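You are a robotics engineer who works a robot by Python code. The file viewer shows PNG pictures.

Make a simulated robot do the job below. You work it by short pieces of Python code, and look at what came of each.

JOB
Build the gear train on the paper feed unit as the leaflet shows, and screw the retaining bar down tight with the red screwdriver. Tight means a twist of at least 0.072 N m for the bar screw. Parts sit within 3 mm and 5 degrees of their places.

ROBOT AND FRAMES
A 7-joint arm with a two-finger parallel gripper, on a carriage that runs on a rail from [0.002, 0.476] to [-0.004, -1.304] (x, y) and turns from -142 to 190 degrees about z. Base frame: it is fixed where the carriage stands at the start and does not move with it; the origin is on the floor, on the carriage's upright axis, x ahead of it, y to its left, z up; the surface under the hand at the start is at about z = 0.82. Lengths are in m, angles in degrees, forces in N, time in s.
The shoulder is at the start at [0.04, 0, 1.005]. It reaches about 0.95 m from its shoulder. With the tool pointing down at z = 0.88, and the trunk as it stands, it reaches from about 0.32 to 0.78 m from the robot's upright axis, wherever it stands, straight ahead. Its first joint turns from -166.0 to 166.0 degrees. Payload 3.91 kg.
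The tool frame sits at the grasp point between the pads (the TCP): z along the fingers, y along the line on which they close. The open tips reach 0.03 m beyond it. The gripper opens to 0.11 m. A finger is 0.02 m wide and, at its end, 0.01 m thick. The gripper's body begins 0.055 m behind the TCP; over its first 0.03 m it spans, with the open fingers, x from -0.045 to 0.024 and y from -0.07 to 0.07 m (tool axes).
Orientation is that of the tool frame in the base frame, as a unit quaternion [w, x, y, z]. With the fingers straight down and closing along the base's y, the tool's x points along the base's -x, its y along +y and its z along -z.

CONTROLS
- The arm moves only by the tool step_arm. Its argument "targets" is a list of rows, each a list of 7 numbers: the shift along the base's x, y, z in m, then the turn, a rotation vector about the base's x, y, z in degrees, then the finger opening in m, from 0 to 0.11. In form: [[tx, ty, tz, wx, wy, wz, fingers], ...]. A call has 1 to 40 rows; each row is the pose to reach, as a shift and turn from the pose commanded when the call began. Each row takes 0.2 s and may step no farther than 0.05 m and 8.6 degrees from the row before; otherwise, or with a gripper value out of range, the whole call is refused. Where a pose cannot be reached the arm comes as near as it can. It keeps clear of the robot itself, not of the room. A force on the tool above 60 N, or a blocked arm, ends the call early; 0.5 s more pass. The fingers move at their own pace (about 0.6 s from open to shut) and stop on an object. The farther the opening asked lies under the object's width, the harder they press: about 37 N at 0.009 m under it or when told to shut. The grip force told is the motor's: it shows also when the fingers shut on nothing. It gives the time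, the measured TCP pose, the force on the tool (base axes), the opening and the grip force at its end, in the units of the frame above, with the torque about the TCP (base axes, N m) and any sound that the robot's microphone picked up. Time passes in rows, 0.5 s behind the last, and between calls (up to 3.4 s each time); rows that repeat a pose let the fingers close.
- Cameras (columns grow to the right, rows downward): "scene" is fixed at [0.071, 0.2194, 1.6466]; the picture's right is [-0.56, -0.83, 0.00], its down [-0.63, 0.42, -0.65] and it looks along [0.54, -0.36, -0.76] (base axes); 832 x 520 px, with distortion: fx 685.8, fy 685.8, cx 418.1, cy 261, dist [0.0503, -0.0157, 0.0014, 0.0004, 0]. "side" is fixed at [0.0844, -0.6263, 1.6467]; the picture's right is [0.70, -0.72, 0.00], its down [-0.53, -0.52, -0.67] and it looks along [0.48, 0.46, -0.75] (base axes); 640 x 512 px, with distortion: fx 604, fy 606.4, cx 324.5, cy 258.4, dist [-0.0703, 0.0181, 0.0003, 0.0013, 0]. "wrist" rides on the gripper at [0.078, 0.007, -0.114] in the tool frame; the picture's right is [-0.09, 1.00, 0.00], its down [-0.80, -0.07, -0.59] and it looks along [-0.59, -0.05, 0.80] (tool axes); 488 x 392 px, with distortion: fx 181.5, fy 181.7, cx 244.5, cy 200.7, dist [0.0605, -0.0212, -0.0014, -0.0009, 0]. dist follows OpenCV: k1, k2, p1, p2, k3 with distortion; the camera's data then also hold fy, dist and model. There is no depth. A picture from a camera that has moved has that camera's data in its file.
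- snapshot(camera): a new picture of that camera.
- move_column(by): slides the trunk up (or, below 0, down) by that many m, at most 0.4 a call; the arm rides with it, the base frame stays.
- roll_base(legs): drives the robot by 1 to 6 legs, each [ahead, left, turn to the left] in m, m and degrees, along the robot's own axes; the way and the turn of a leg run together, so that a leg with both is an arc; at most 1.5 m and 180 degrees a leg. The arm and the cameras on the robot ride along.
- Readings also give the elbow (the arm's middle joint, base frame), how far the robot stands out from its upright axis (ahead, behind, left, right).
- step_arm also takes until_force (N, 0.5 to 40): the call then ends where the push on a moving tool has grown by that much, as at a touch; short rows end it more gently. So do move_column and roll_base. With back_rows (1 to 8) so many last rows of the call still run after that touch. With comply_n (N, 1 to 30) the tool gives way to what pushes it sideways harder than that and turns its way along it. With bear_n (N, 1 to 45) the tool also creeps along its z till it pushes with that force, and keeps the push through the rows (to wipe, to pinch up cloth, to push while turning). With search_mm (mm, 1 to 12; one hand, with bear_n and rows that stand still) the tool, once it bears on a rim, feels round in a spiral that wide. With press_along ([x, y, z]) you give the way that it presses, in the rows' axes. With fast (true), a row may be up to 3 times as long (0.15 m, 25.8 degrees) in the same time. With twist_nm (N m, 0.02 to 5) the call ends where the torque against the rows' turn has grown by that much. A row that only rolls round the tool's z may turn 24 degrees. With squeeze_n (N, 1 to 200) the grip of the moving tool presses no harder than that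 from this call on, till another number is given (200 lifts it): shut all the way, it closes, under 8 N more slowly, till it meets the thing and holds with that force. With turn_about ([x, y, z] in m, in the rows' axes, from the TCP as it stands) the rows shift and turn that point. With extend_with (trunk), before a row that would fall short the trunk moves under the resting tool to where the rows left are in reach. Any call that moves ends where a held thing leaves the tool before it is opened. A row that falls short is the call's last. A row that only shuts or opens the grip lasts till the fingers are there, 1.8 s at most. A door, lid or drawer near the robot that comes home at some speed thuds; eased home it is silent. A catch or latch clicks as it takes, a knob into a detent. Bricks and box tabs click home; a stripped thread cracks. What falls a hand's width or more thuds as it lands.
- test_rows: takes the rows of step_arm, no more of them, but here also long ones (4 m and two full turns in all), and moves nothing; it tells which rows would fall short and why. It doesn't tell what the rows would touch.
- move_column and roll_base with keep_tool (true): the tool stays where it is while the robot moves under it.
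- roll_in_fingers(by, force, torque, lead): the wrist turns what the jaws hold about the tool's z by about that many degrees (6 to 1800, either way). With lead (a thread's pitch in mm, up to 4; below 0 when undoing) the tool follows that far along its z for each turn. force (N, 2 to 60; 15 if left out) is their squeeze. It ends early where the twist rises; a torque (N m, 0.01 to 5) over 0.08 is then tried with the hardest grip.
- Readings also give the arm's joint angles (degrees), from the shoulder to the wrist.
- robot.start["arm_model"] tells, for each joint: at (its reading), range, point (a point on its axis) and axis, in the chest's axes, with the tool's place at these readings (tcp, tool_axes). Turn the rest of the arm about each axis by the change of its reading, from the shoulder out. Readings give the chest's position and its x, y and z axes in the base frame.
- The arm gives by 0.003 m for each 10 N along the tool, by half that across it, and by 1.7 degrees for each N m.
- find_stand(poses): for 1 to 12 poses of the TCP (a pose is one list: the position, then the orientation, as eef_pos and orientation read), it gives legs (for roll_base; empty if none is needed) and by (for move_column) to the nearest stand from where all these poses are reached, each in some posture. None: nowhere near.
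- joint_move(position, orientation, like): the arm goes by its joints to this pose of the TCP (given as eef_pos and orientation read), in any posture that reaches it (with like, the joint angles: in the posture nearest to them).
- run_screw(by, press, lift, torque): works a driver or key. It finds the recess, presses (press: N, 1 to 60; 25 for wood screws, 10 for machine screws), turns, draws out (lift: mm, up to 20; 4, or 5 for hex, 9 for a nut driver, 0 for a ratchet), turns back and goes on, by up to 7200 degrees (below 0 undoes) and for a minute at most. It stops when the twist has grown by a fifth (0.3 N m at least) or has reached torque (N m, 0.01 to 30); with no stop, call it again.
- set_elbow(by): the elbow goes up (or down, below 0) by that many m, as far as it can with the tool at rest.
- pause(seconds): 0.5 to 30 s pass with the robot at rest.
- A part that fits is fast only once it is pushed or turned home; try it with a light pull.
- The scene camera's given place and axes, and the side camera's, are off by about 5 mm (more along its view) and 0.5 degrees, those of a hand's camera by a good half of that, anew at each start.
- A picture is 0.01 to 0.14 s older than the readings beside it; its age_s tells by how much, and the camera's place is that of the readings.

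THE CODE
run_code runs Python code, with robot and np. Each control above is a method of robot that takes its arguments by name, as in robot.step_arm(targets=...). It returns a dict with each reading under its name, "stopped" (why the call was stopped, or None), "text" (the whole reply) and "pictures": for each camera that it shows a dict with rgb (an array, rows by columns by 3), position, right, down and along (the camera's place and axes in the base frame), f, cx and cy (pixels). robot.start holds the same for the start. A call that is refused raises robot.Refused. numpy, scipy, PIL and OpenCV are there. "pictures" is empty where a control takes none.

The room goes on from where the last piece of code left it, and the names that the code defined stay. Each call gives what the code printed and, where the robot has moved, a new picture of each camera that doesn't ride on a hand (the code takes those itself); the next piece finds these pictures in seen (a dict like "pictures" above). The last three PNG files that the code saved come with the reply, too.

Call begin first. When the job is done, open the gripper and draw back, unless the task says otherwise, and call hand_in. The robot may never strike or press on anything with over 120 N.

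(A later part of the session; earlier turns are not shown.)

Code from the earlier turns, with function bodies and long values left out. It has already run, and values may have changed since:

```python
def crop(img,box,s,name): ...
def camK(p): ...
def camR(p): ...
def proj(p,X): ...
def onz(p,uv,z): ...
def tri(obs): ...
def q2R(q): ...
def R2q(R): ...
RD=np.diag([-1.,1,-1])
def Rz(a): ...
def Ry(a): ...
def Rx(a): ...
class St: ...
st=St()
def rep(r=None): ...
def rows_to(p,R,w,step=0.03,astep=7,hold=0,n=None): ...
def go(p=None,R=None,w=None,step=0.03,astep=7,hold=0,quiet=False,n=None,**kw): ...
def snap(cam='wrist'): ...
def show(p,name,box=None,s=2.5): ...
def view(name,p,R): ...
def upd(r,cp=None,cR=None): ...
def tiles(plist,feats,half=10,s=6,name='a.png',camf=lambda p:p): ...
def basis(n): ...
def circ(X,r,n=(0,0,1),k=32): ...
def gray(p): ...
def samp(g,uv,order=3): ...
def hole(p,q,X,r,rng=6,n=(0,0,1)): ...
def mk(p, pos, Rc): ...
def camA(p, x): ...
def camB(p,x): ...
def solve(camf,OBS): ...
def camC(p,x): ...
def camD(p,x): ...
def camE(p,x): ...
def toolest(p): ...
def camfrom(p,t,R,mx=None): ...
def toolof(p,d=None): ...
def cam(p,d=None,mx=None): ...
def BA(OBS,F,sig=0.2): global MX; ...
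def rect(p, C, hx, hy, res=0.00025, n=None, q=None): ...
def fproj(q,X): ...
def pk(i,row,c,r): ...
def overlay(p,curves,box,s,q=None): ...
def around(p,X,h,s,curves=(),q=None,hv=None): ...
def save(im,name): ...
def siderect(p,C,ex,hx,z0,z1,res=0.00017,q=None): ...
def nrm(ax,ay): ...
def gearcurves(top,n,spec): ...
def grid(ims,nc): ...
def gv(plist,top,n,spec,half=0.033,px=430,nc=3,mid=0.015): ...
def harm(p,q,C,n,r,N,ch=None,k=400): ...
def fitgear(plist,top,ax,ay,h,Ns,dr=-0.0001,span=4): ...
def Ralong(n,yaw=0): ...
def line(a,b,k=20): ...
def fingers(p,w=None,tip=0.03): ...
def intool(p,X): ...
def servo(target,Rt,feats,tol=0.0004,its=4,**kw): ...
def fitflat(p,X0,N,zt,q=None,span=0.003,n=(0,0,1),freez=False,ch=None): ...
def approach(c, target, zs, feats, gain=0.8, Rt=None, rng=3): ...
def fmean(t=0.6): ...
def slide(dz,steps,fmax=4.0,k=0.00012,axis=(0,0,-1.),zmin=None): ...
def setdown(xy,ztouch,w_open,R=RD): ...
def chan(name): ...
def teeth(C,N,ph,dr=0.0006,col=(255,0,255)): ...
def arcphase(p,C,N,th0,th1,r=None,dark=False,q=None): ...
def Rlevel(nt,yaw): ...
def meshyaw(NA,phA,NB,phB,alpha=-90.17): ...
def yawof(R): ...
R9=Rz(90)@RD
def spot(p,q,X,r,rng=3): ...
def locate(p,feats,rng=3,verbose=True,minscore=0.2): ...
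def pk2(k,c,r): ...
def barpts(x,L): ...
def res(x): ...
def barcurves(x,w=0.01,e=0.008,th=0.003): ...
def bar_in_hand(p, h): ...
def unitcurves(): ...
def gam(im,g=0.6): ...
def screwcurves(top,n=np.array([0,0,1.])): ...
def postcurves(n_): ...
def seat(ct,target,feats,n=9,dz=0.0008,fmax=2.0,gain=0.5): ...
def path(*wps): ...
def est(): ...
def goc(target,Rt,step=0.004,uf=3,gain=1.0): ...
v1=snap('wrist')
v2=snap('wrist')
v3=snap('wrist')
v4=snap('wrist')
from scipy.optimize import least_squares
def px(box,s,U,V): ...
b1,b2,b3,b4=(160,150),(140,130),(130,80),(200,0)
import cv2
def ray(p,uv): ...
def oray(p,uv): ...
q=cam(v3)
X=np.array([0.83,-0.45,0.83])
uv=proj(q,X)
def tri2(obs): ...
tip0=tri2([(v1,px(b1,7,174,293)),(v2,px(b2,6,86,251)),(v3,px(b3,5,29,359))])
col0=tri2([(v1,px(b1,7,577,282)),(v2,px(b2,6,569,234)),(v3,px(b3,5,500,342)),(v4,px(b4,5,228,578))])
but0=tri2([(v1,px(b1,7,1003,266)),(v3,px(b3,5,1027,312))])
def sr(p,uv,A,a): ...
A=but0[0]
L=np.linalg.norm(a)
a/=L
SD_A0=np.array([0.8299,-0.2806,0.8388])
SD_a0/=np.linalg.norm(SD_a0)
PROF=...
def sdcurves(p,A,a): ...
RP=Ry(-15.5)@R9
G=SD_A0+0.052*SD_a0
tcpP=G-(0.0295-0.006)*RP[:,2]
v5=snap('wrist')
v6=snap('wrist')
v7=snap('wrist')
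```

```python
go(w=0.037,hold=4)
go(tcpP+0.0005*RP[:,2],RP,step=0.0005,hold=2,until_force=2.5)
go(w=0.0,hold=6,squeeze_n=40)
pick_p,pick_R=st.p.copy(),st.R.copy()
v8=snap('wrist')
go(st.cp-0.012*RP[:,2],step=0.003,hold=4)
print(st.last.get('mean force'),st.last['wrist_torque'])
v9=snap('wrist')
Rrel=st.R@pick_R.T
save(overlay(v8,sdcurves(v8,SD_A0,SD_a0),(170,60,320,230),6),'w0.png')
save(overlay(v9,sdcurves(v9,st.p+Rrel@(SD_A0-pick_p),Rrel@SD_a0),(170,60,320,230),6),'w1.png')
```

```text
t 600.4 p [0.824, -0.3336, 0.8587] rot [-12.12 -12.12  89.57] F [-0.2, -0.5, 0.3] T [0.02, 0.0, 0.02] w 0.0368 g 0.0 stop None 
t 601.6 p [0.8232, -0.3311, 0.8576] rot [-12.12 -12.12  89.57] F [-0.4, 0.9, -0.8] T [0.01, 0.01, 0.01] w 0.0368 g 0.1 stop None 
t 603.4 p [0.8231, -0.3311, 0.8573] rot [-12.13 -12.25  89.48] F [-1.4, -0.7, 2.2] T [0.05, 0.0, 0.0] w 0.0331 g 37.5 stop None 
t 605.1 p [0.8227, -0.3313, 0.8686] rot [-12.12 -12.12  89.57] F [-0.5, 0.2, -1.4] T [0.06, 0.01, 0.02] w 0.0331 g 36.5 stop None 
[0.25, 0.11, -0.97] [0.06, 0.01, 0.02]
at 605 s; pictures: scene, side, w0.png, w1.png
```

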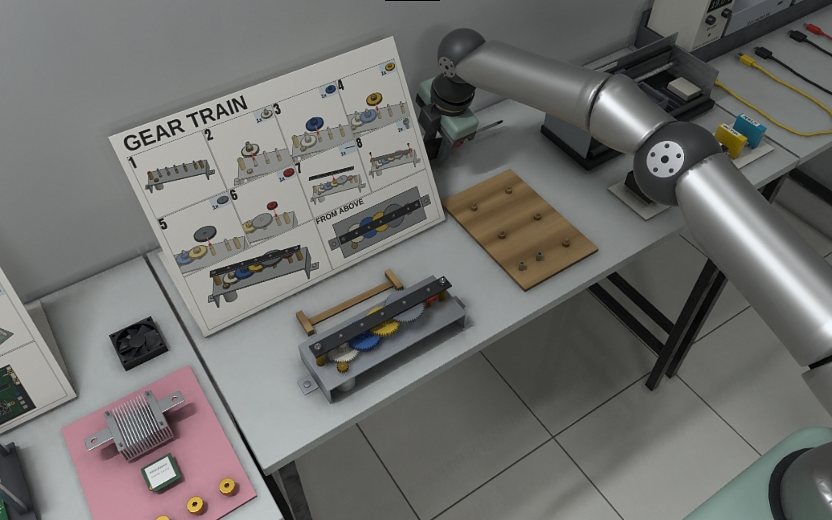

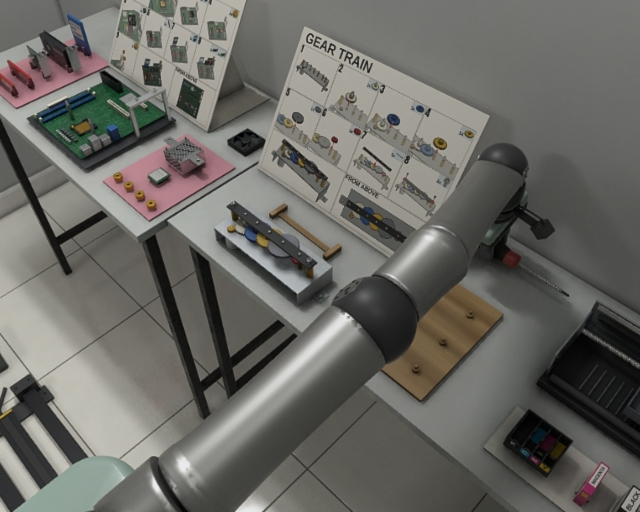

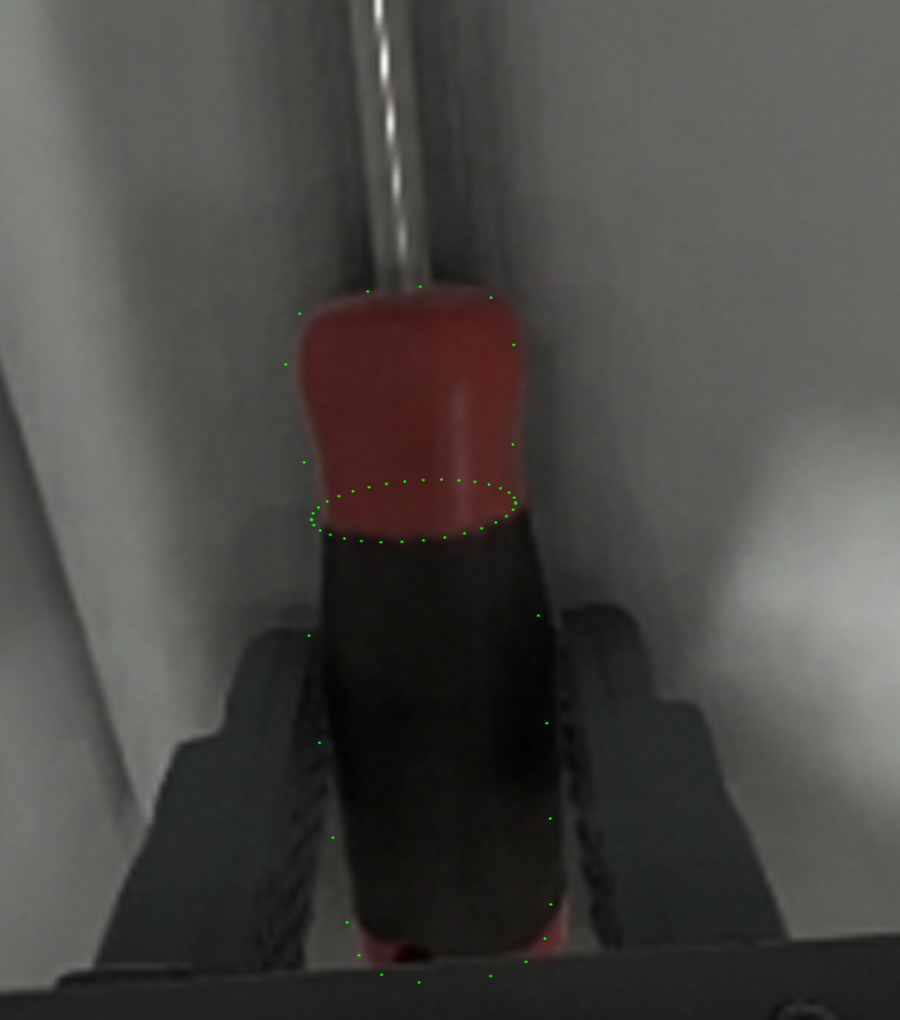

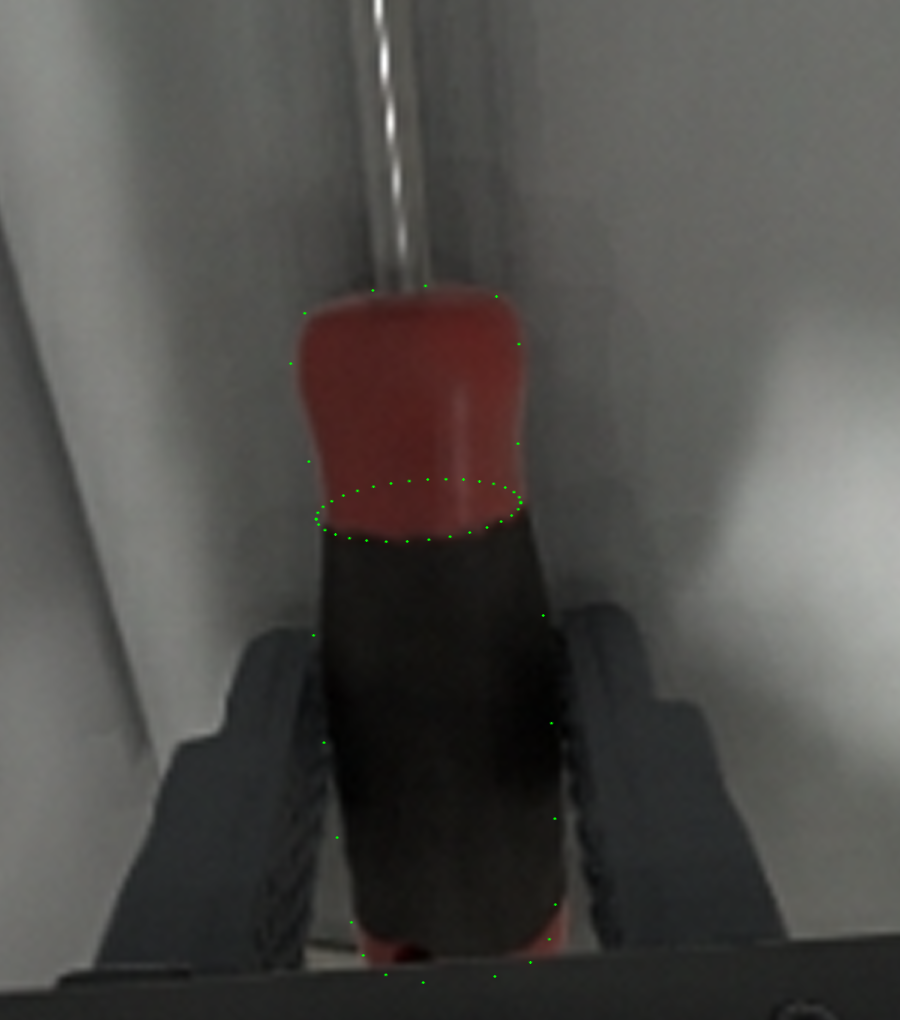

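```python
SDt_A=pick_R.T@(SD_A0-pick_p); SDt_a=pick_R.T@SD_a0; print(SDt_A,SDt_a)
go(st.cp-0.03*RP[:,2],step=0.008)
go(np.array([0.76,-0.34,0.94]),step=0.015)
go(np.array([0.55,-0.34,0.95]),R9,step=0.02,astep=3,hold=1)
print(st.last['joint angles'])
r=robot.roll_base(legs=[[0,-0.18,0]],keep_tool=True); upd(r); rep(r); print(r['robot x, y, heading'],r['joint angles'])
R18=Rz(180)@RD
seq=[(np.array([0.55,-0.30,0.95]),Rz(135)@RD),(np.array([0.52,-0.226,0.95]),R18),(np.array([0.52,-0.226,0.858]),R18)]
for ph in (30,60,75,87):
    R=Ry(-ph)@R18
    seq.append((np.array([0.535,-0.226,0.834])-0.0295*R[:,2],R))
print(robot.test_rows(targets=path(*seq))['text'][:600])
v10=snap('wrist'); save(overlay(v10,sdcurves(v10,st.p+st.R@SDt_A,st.R@SDt_a),(170,60,320,230),6),'w1.png')
```

```text
[-0.0505 -0.0017  0.0197] [0.9983 0.0141 0.0561]
t 606.3 p [0.813, -0.332, 0.897] rot [-12.12 -12.25  89.32] F [0.5, 0.2, -1.4] T [0.06, 0.01, 0.01] w 0.0331 g 37.1 stop None 
t 607.7 p [0.7615, -0.3386, 0.9368] rot [-12.12 -12.25  89.56] F [0.2, -0.1, -0.2] T [-0.01, 0.02, 0.04] w 0.0331 g 37.2 stop None 
t 610.3 p [0.5489, -0.3399, 0.9479] rot [ 0.    0.13 89.92] F [0.1, -0.3, -0.6] T [0.03, -0.01, 0.02] w 0.0331 g 37.1 stop None 
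[36.6, 35.0, 52.2, 100.5, -31.5, 60.5, -63.1]
t 614.2 p [0.5495, -0.339, 0.9488] rot [ 0.    0.13 89.68] F [-0.3, 0.3, -0.2] T [0.05, 0.03, 0.01] w 0.0331 g 37.0 stop None 
[-0.002, -0.5264, -0.2] [13.6, 39.6, 50.5, 92.6, -33.2, 64.0, -44.4]
every row is in reach
at 614 s; pictures: scene, side, w1.png
```

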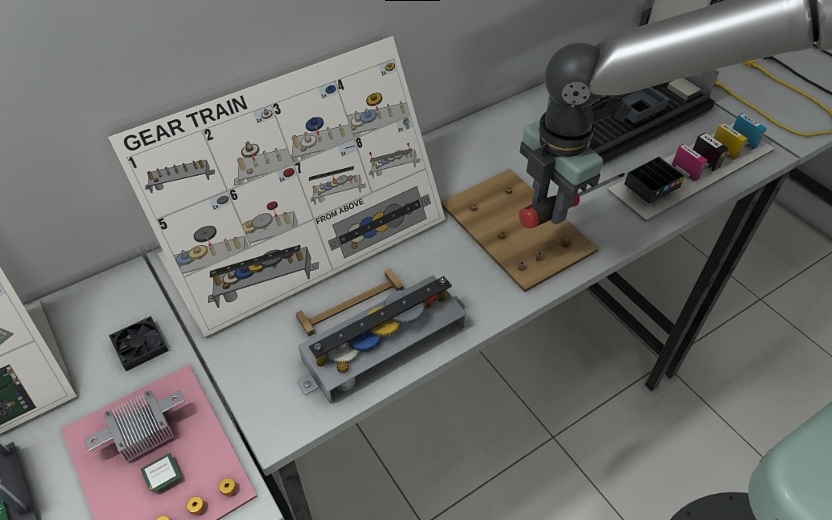

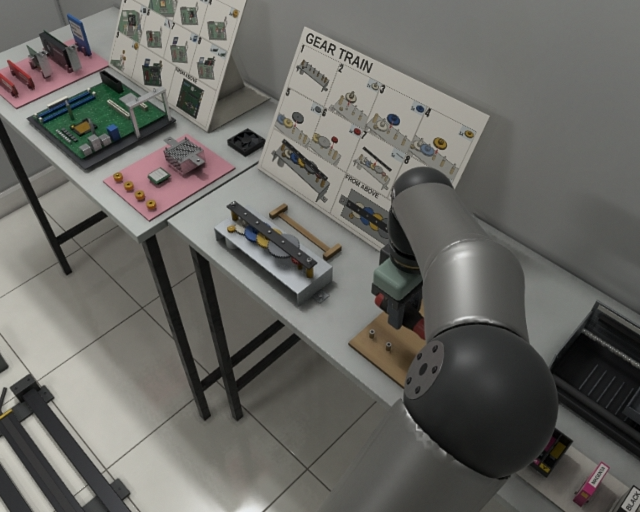

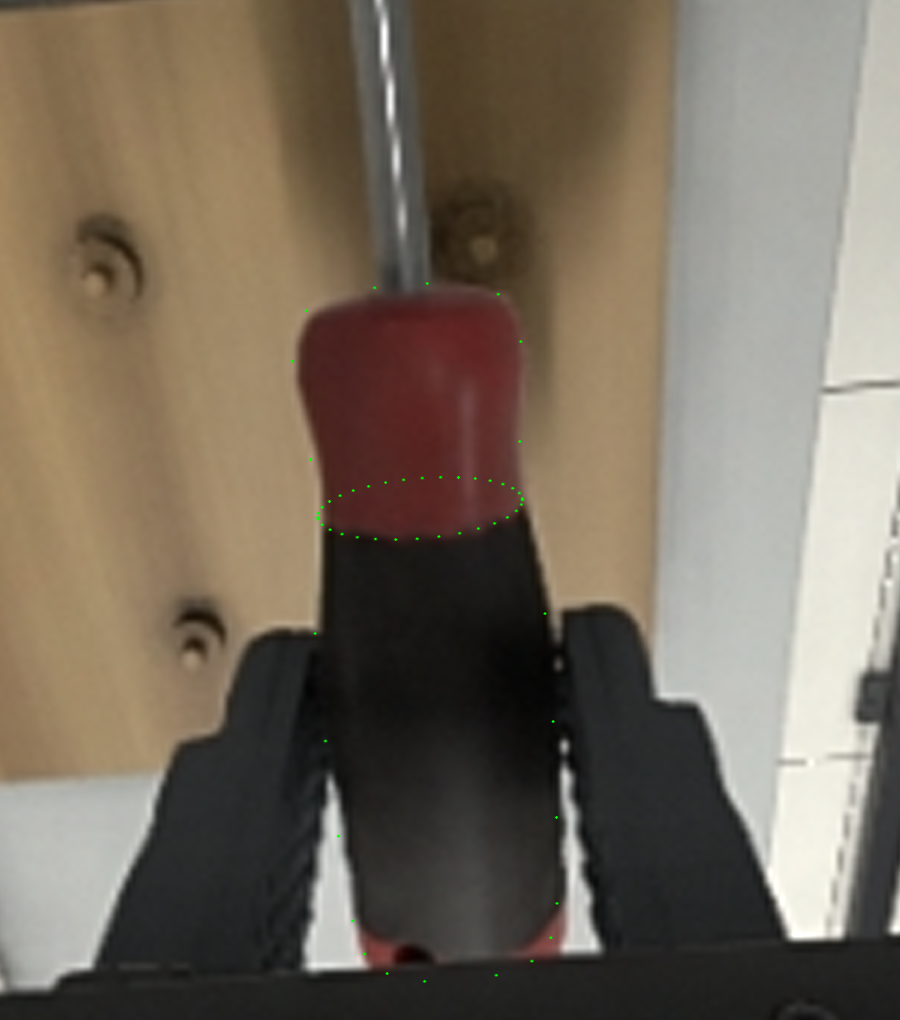

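```python
go(np.array([0.53,-0.30,0.95]),Rz(135)@RD,step=0.02,astep=5)
go(np.array([0.514,-0.226,0.95]),R18,step=0.02,astep=5,hold=1)
print(st.last['joint angles'])
go(np.array([0.514,-0.226,0.875]),R18,step=0.01,hold=2,until_force=4)
v11=snap('wrist'); save(overlay(v11,sdcurves(v11,st.p+st.R@SDt_A,st.R@SDt_a),(0,0,488,392),2),'w1.png')
```

```text
t 617.1 p [0.5304, -0.2991, 0.9488] rot [ -0.15   0.   134.82] F [-0.6, -1.4, -1.3] T [0.0, 0.02, 0.02] w 0.0331 g 36.8 stop None 
t 619.5 p [0.5161, -0.2274, 0.9499] rot [ -0.36  -0.18 179.88] F [-0.3, 0.0, -1.2] T [-0.01, 0.03, -0.03] w 0.0331 g 36.5 stop None 
[7.7, 50.7, 66.7, 88.6, -48.1, 72.9, -114.3]
t 623.0 p [0.5142, -0.2269, 0.8743] rot [ -0.36  -0.18 179.88] F [-0.7, -0.9, -1.3] T [0.03, 0.04, 0.0] w 0.0331 g 37.2 stop None
at 623 s; pictures: scene, side, w1.png
```

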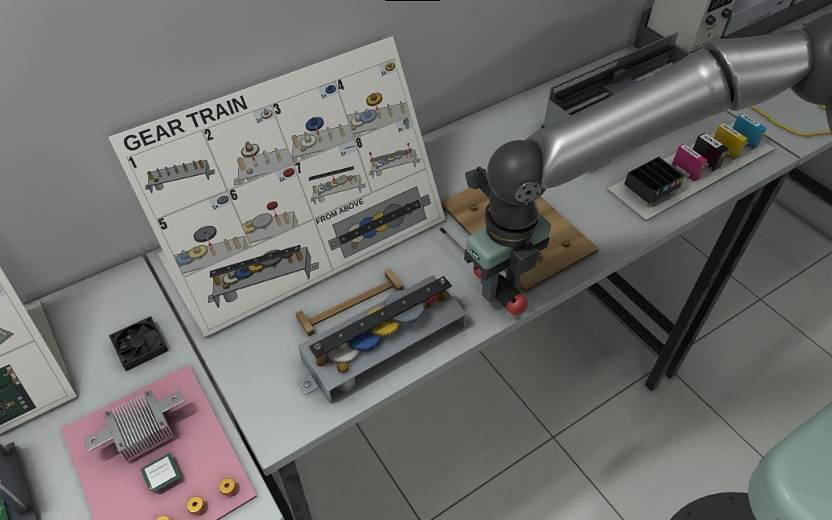

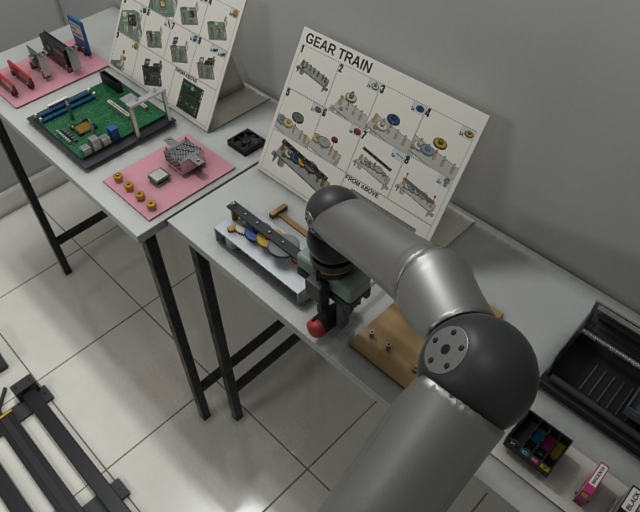

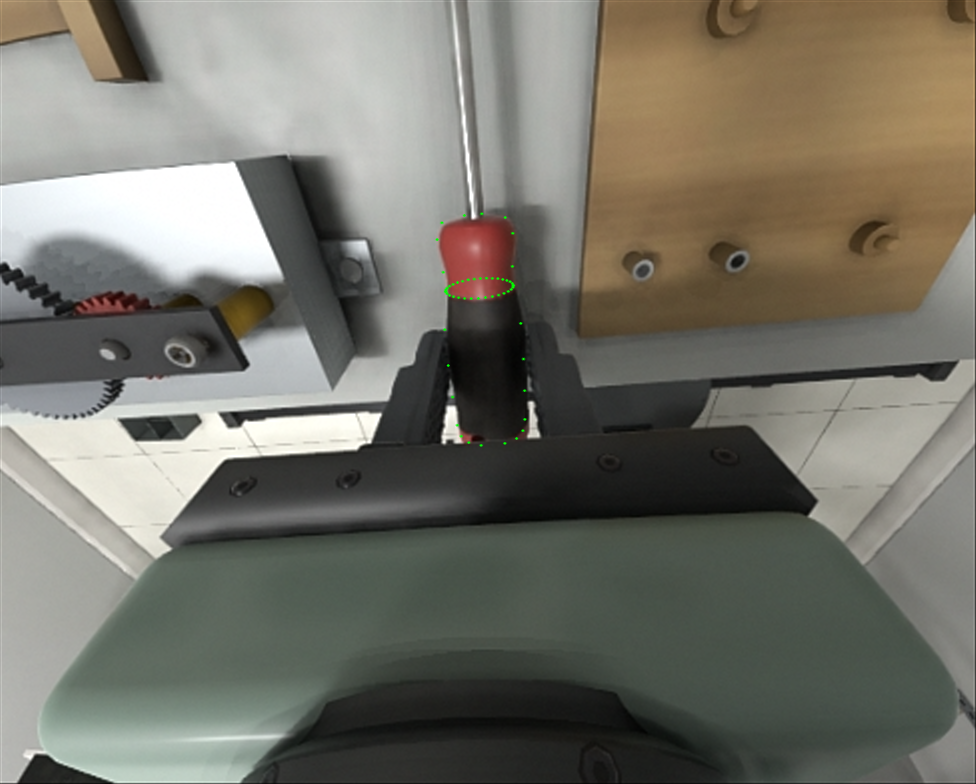

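```python
go(np.array([0.514,-0.226,0.862]),R18,step=0.004,hold=2,until_force=3)
go(np.array([0.514,-0.226,0.856]),R18,step=0.0005,hold=1,until_force=2)
print(fmean(), st.last['wrist_torque'], st.p, st.cp)
```

```text
t 624.4 p [0.5128, -0.2264, 0.8618] rot [ -0.36  -0.18 179.88] F [-0.2, 0.8, -0.7] T [-0.02, 0.02, 0.02] w 0.0331 g 36.4 stop None 
t 626.0 p [0.5141, -0.2267, 0.8597] rot [ -0.36  -0.18 179.88] F [0.0, -0.5, 0.3] T [-0.01, 0.04, -0.01] w 0.0331 g 36.4 stop stopped in row 5: the force on the tool changed by as much as was asked; the commanded pose now lies on the row's line, as far along as the tool got 
[ 0.5 -0.1  0.7] [0.0, 0.04, 0.0] [ 0.5141 -0.2267  0.8597] [ 0.5141 -0.2267  0.8597]
at 627 s; pictures: scene, side
```

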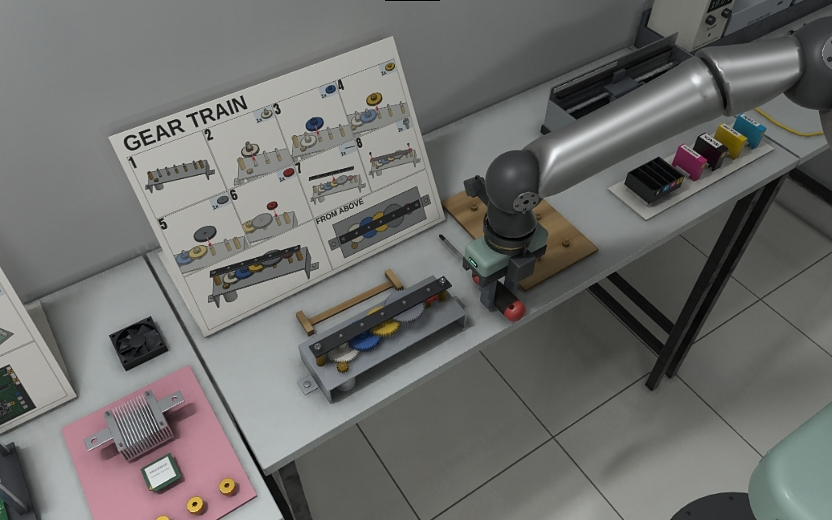

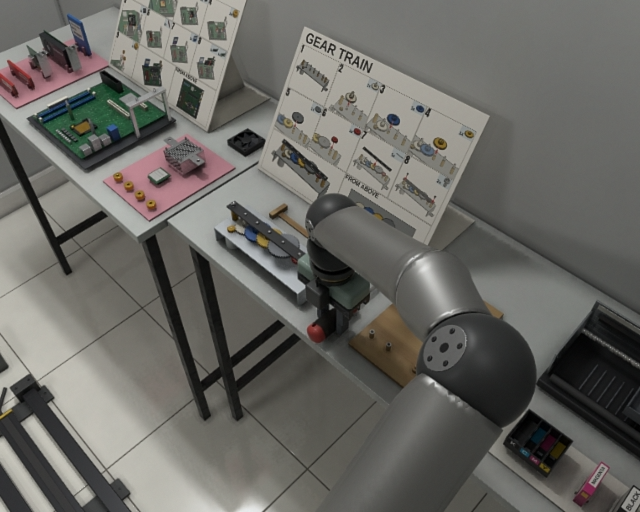

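```python
lay_p,lay_R=st.p.copy(),st.R.copy()
A1=lay_p+lay_R@SDt_A; a1=lay_R@SDt_a; print(A1,a1)
go(w=0.042,hold=5)
u1=snap('wrist'); fmean(2.0); u2=snap('wrist')
save(overlay(u1,sdcurves(u1,A1,a1),(170,0,320,230),4),'w0.png');save(overlay(u2,sdcurves(u2,A1,a1),(170,0,320,230),4),'w1.png')
```

```text
[ 0.4637 -0.2249  0.8398] [ 0.9985 -0.016  -0.0521]
t 628.1 p [0.5141, -0.2267, 0.8597] rot [ -0.36  -0.18 179.88] F [0.5, 0.5, -0.7] T [0.01, -0.01, 0.01] w 0.042 g 0.0 stop None
at 630 s; pictures: scene, side, w0.png, w1.png
```

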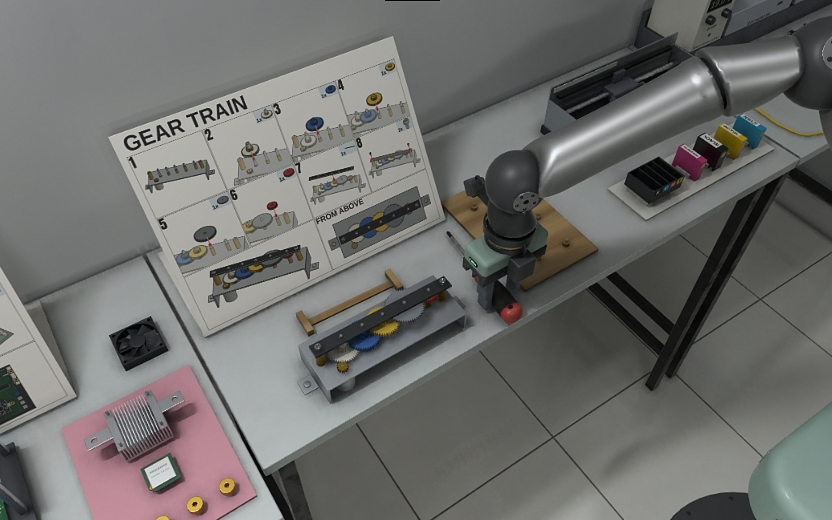

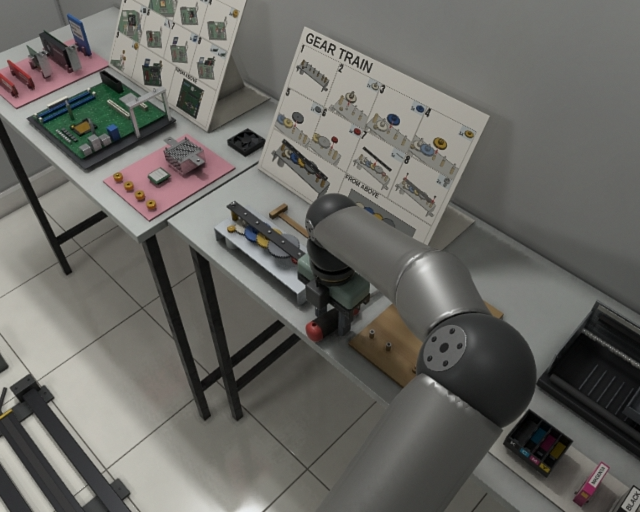

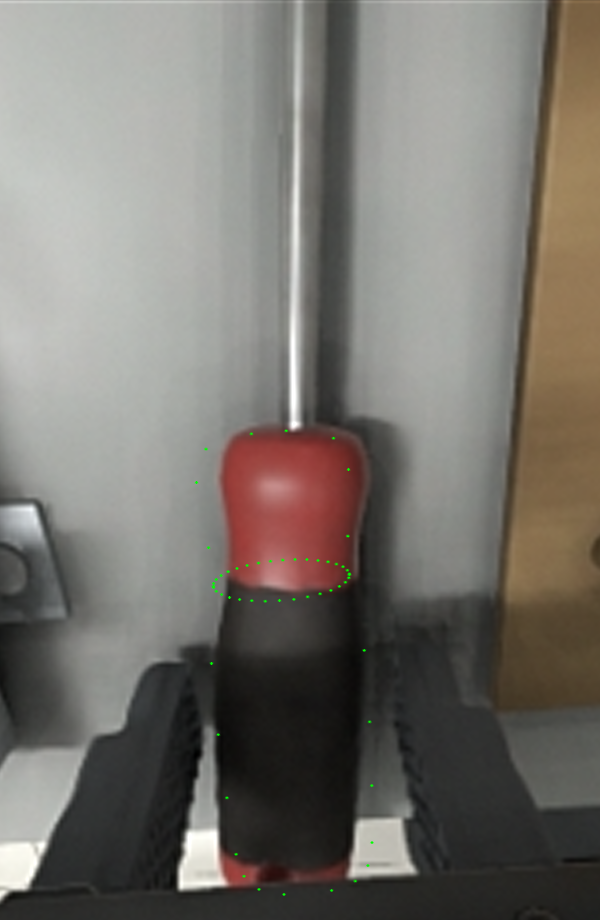

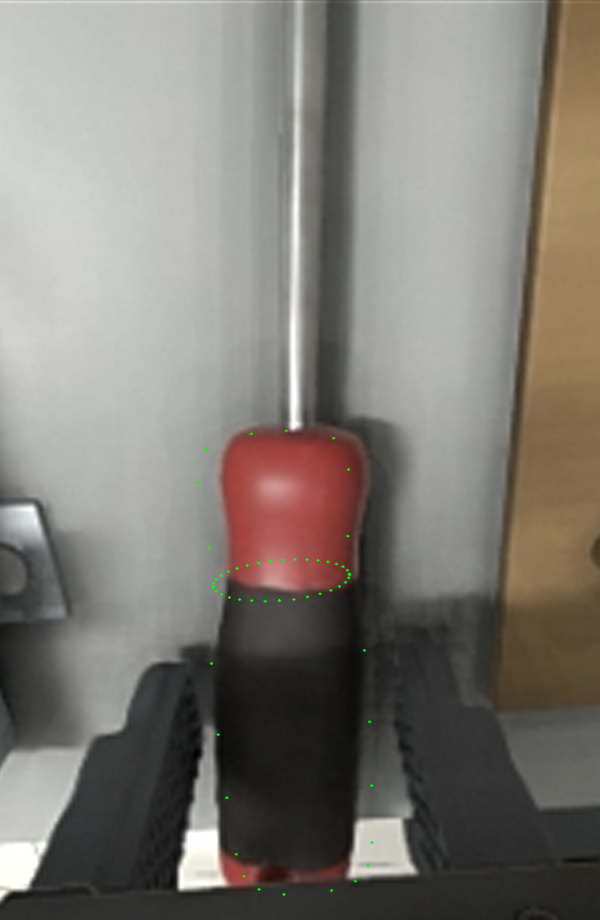

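```python
go(w=0.05,hold=2)
go(np.array([0.514,-0.226,0.90]),R18,step=0.008,hold=0)
go(np.array([0.545,-0.23,0.90]),R18,w=0.11,hold=4)
u3=snap('wrist')
go(np.array([0.56,-0.27,0.93]),R9,step=0.01,astep=7)
Rs=Rx(35)@R9; print(Rs[:,2])
go(np.array([0.565,-0.26,0.90]),Rs,step=0.01,astep=6,hold=3)
u4=snap('wrist')
show(u3,'w0.png',(170,0,320,230),4); show(u4,'w1.png',(100,90,400,230),4)
```

```text
t 631.1 p [0.5141, -0.2267, 0.8597] rot [ -0.36  -0.18 179.88] F [0.3, 0.2, 0.6] T [0.03, 0.0, 0.01] w 0.0499 g 0.0 stop None 
t 632.8 p [0.5153, -0.2265, 0.9013] rot [  0.18   0.36 179.88] F [0.5, 0.5, 0.4] T [0.02, -0.03, 0.0] w 0.0499 g 0.1 stop None 
t 634.1 p [0.5452, -0.23, 0.9] rot [  0.18   0.36 179.88] F [0.2, -0.5, -1.3] T [-0.01, 0.03, 0.01] w 0.1098 g 0.1 stop None 
t 637.1 p [0.5601, -0.2688, 0.9316] rot [ 0.   -0.13 89.76] F [0.1, 0.3, -0.3] T [-0.01, 0.01, -0.03] w 0.1098 g 0.0 stop None 
[ 0.      0.5736 -0.8192]
t 639.0 p [0.5668, -0.2603, 0.9014] rot [ 27.71 -27.59  86.88] F [-1.5, 0.0, -0.1] T [-0.02, 0.02, 0.01] w 0.1098 g 0.1 stop None
at 639 s; pictures: scene, side, w0.png, w1.png
```

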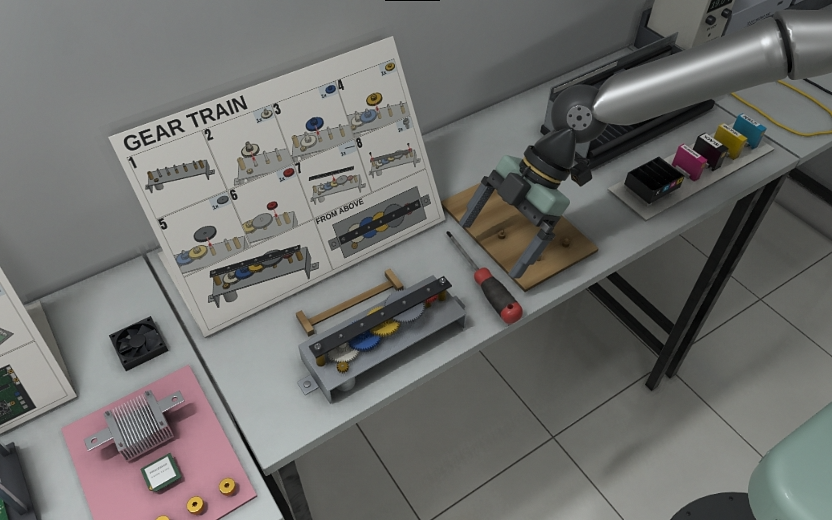

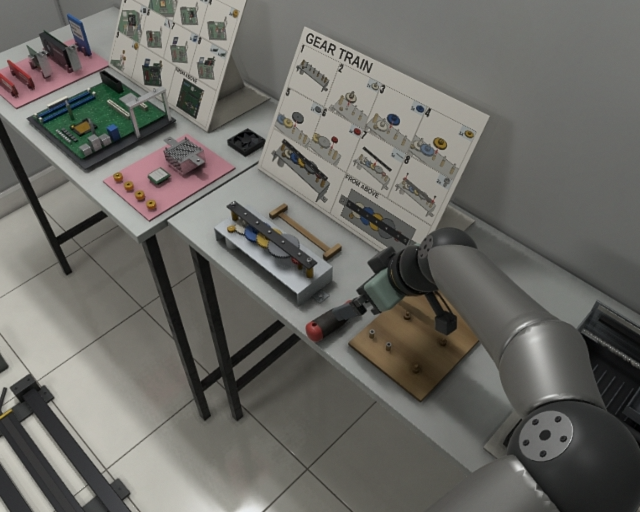

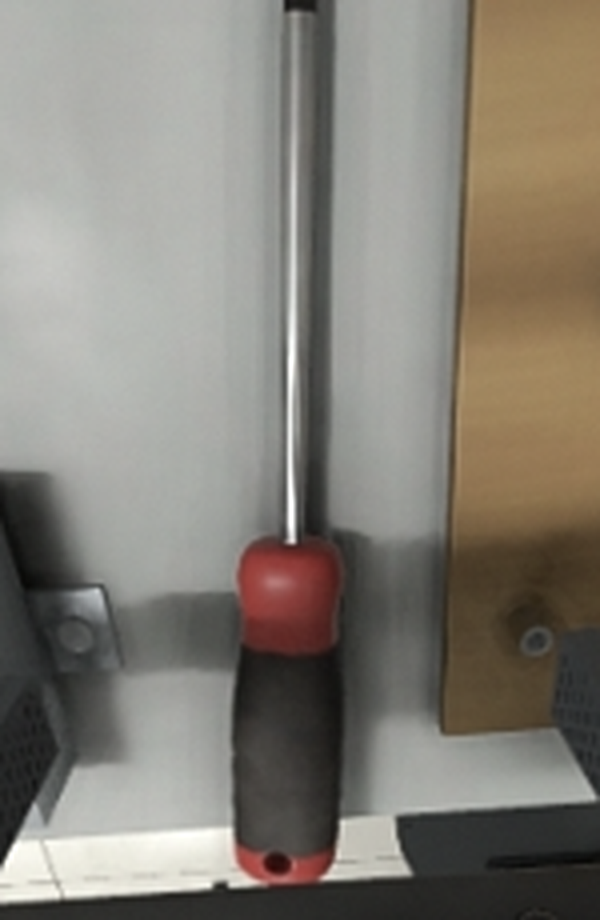

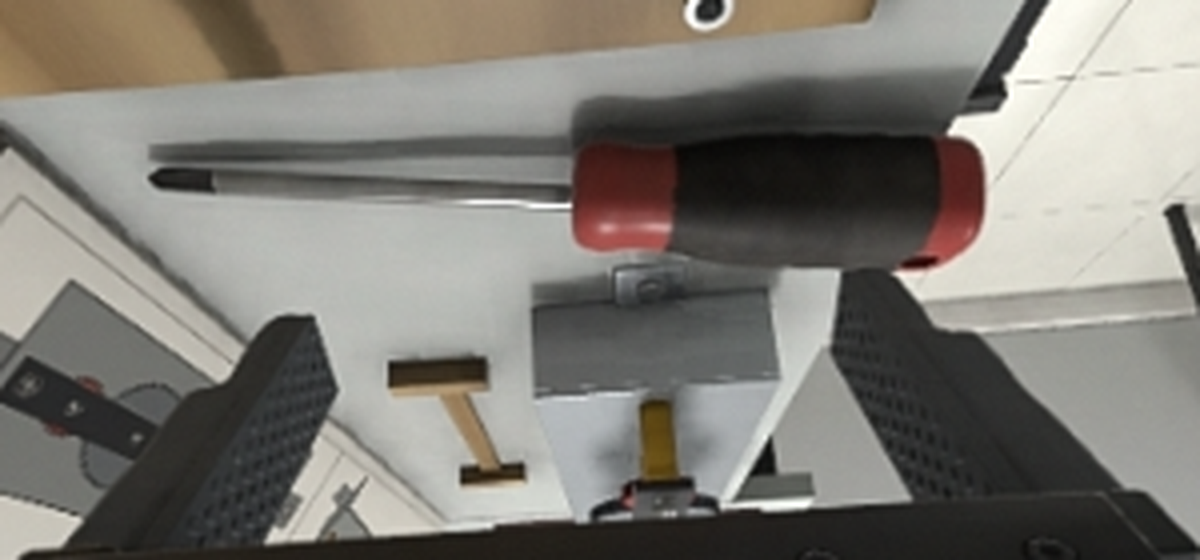

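```python
def srr(p,uv,A,a):
    o,d=oray(p,uv); n=np.cross(a,d); n/=np.linalg.norm(n); r=(o-A)@n
    t=np.linalg.lstsq(np.c_[a,-d],o-A,rcond=None)[0][0]
    return t,r
def fitsd(obs,A,a,verbose=True):
    e1=np.cross(a,[0.3,0.2,1]);e1/=np.linalg.norm(e1);e2=np.cross(a,e1)
    pre=[(oray(p,uv),k) for p,uv,k in obs]
    def un(x):
        aa=a+x[3]*e1+x[4]*e2; return A+x[:3],aa/np.linalg.norm(aa)
    def res(x):
        AA,aa=un(x); out=[]
        for (o,d),k in pre:
            n=np.cross(aa,d); n/=np.linalg.norm(n); r=(o-AA)@n
            t=np.linalg.lstsq(np.c_[aa,-d],o-AA,rcond=None)[0][0]
            if k=='e': out.append(abs(r)-np.interp(t,PROF[:,0],PROF[:,1])-x[5])
            elif k=='c': out.append(r)
            else: out+= [r,(t-k)*0.5]
        out.append(x[5]*0.2)
        return np.array(out)*1000
    s=least_squares(res,np.zeros(6),x_scale=0.001)
    if verbose: print('res',np.round(s.fun,2),'dr',s.x[5])
    return un(s.x)
B3=(170,0);B4=(100,90)
obs=[(u3,px(B3,4,299,11),'c'),(u3,px(B3,4,294,540),'c')]+[(u3,px(B3,4,*U),'e') for U in [(238,580),(345,580),(233,740),(344,740),(233,830),(339,830)]]
obs+=[(u4,px(B4,4,148,179),0.2053),(u4,px(B4,4,214,181),'c'),(u4,px(B4,4,572,197),0.1026)]+[(u4,px(B4,4,*U),'e') for U in [(600,142),(600,250),(800,135),(800,268),(900,137),(900,267)]]
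A2,a2=fitsd(obs,A1,a1); print(A2,a2,np.degrees(np.arcsin(a2[2])),np.degrees(np.arctan2(a2[1],a2[0])),A2+0.2053*a2)
save(overlay(u3,sdcurves(u3,A2,a2),(170,0,320,230),4),'w0.png');save(overlay(u4,sdcurves(u4,A2,a2),(100,90,400,230),4),'w1.png')
print(srr(u4,px(B4,4,214,181),A2,a2), srr(u3,px(B3,4,299,11),A2,a2))
```

```text
res [ 0.38 -0.48  0.46  0.53 -0.12  0.04  0.63  0.28  0.08  0.21 -0.2   0.06  0.05 -0.19 -0.32 -0.31  0.01 -0.37 -0.66 -0.07] dr -0.0003566228359877234
[ 0.4652 -0.2196  0.8382] [ 0.9919 -0.1152 -0.054 ] -3.095384063648617 -6.62223090416415 [ 0.6688 -0.2432  0.8271]
(np.float64(0.1903285794018764), np.float64(-0.00019805385684255858)) (np.float64(0.18857525480968318), np.float64(0.0003816308146181285))
at 639 s; pictures: w0.png, w1.png
```

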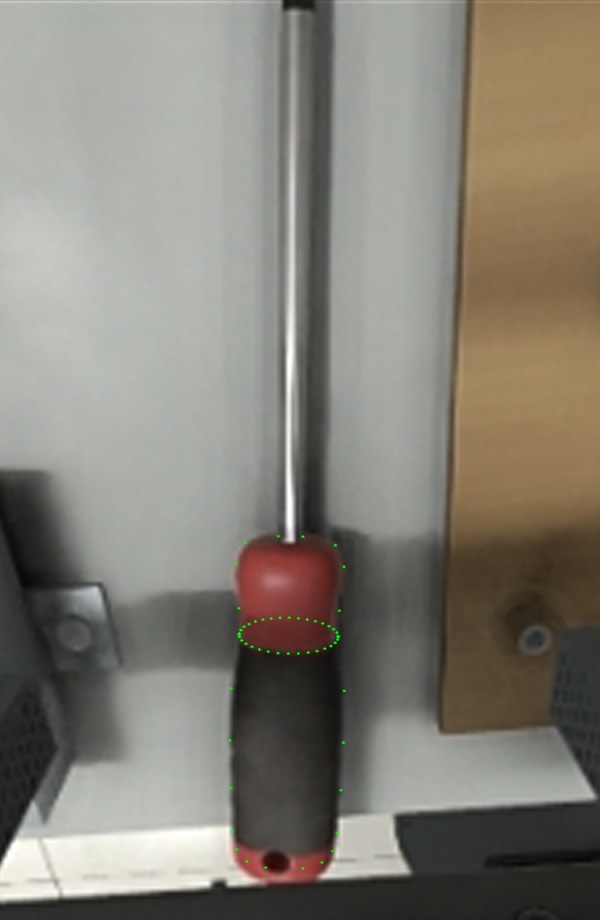

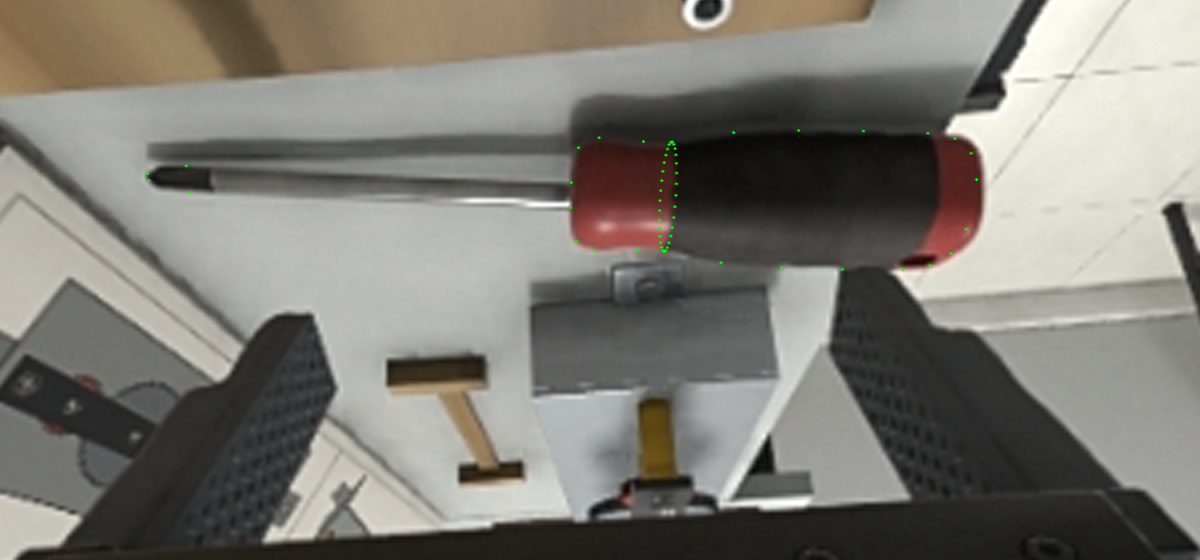

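```python
def Raxis(a):
    zt=a/np.linalg.norm(a); xt=np.array([0,0,1.])-zt[2]*zt; xt/=np.linalg.norm(xt); return np.c_[xt,np.cross(zt,xt),zt]
RL=Raxis(a2)
seq=[(np.array([0.55,-0.27,0.95]),R9),(np.array([0.51,-0.23,0.95]),R18),(np.array([0.47,-0.22,0.92]),Ry(-45)@R18),(A2-0.01*a2+np.array([0,0,0.06]),RL),(A2-0.01*a2,RL),(A2+0.036*a2,RL)]
print(robot.test_rows(targets=path(*seq))['text'][:600])
go(*seq[0],w=0.06,step=0.015,astep=6)
go(*seq[1],step=0.015,astep=7)
go(*seq[2],step=0.015,astep=5); print(st.last['joint angles'],st.last['elbow'])
go(*seq[3],step=0.015,astep=5,hold=2); print(st.last['joint angles'],st.last['elbow'])
u5=snap('wrist'); save(overlay(u5,sdcurves(u5,A2,a2),(150,60,340,230),5),'w0.png')
```

```text
every row is in reach
t 640.7 p [0.5505, -0.2698, 0.9494] rot [ 0.38 -0.25 89.92] F [-0.2, -0.4, -0.8] T [0.01, 0.01, 0.01] w 0.06 g 0.1 stop None 
t 643.8 p [0.5107, -0.2303, 0.9492] rot [  -0.72    0.18 -179.77] F [-0.4, 0.0, 1.0] T [0.02, 0.0, -0.03] w 0.06 g 0.0 stop None 
t 645.9 p [0.4701, -0.2191, 0.9201] rot [  68.2    -0.18 -166.45] F [-1.5, 0.7, -0.6] T [0.02, 0.01, 0.01] w 0.06 g 0.1 stop None 
[-5.3, 33.3, 51.0, 121.5, -98.3, 53.7, -57.0] [0.265, -0.4769, 1.3094]
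t 648.2 p [0.456, -0.217, 0.9006] rot [-120.24    6.49  127.25] F [0.1, 0.1, -0.4] T [-0.01, 0.01, -0.01] w 0.06 g 0.0 stop None 
[-28.6, 49.6, 32.9, 125.3, -126.2, 101.4, -21.7] [0.2984, -0.3618, 1.2267]
at 648 s; pictures: scene, side, w0.png
```

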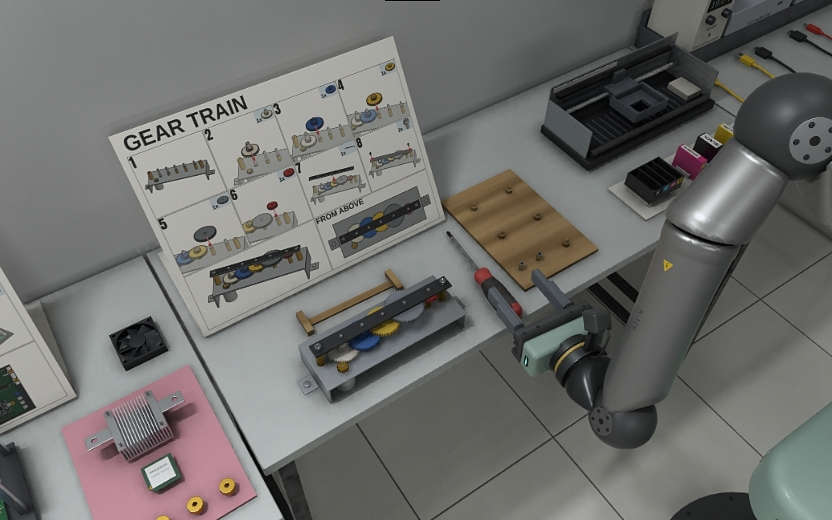

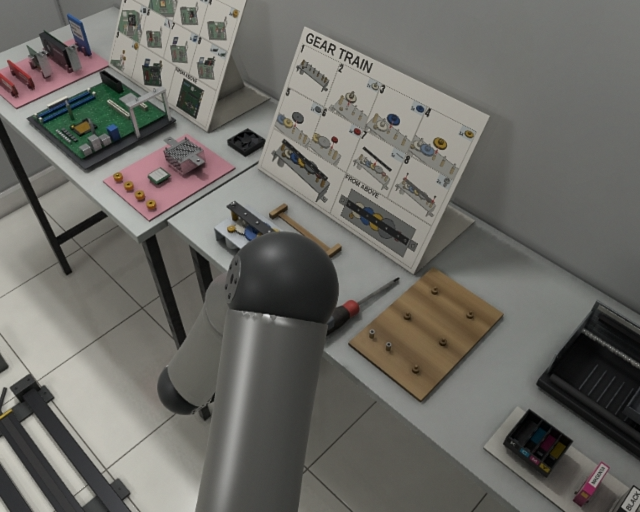

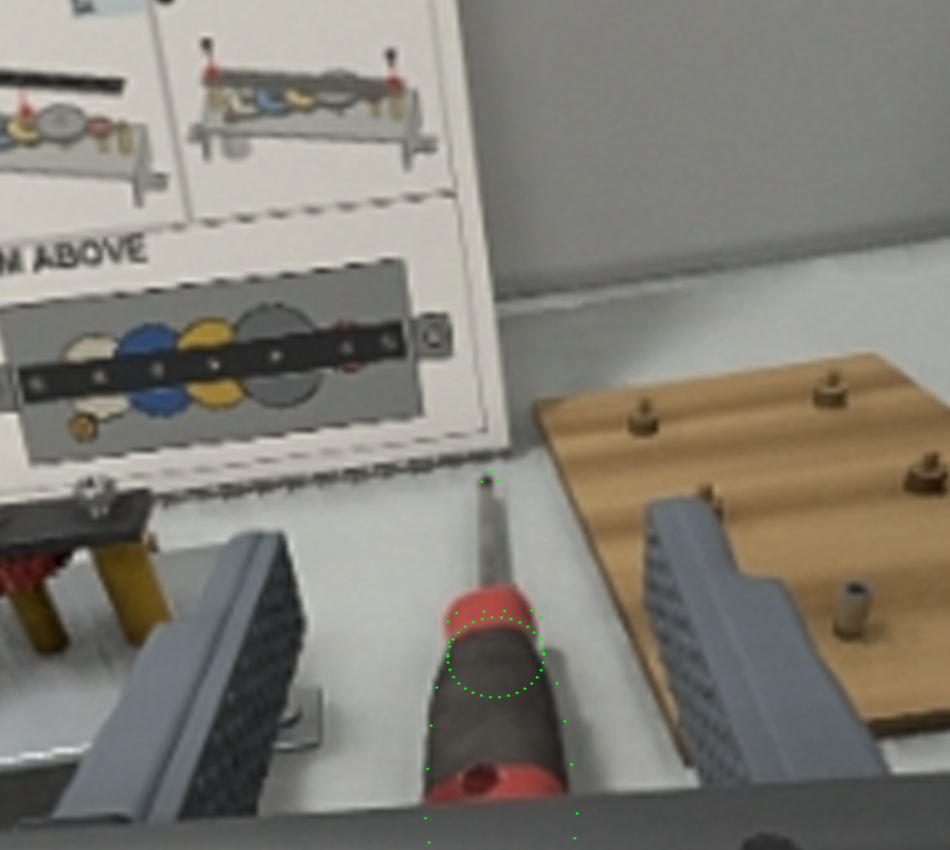

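```python
go(A2-0.01*a2+np.array([0,0,0.02]),RL,w=0.05,step=0.01,hold=1,until_force=3)
go(A2-0.01*a2+np.array([0,0,0.001]),RL,step=0.004,hold=2,until_force=3)
u6=snap('wrist'); save(overlay(u6,sdcurves(u6,A2,a2),(190,110,300,230),7),'w0.png')
print(intool(u6,A2+0.036*a2),intool(u6,A2+0.2053*a2))
go(A2+0.034*a2+np.array([0,0,0.001]),RL,step=0.005,hold=2,until_force=3)
u7=snap('wrist'); save(overlay(u7,sdcurves(u7,A2,a2),(190,110,300,230),7),'w1.png')
print(intool(u7,A2+0.036*a2),intool(u7,A2+0.2053*a2))
```

```text
t 650.2 p [0.4566, -0.2181, 0.8602] rot [-120.02    7.19  127.57] F [-0.6, -0.3, -0.3] T [-0.01, 0.01, 0.0] w 0.05 g 0.1 stop None 
t 651.8 p [0.4561, -0.2173, 0.8406] rot [-120.02    7.19  127.57] F [0.2, 0.5, -1.0] T [-0.02, -0.01, 0.01] w 0.05 g 0.0 stop None 
[-0.0014  0.0011  0.0453] [-0.      0.0011  0.2146]
t 654.2 p [0.4988, -0.2235, 0.8375] rot [-120.02    7.02  127.74] F [0.2, 0.0, -0.1] T [0.02, -0.01, 0.0] w 0.05 g 0.1 stop None 
[-0.0017  0.0008  0.002 ] [-0.0004  0.0011  0.1713]
at 654 s; pictures: scene, side, w0.png, w1.png
```

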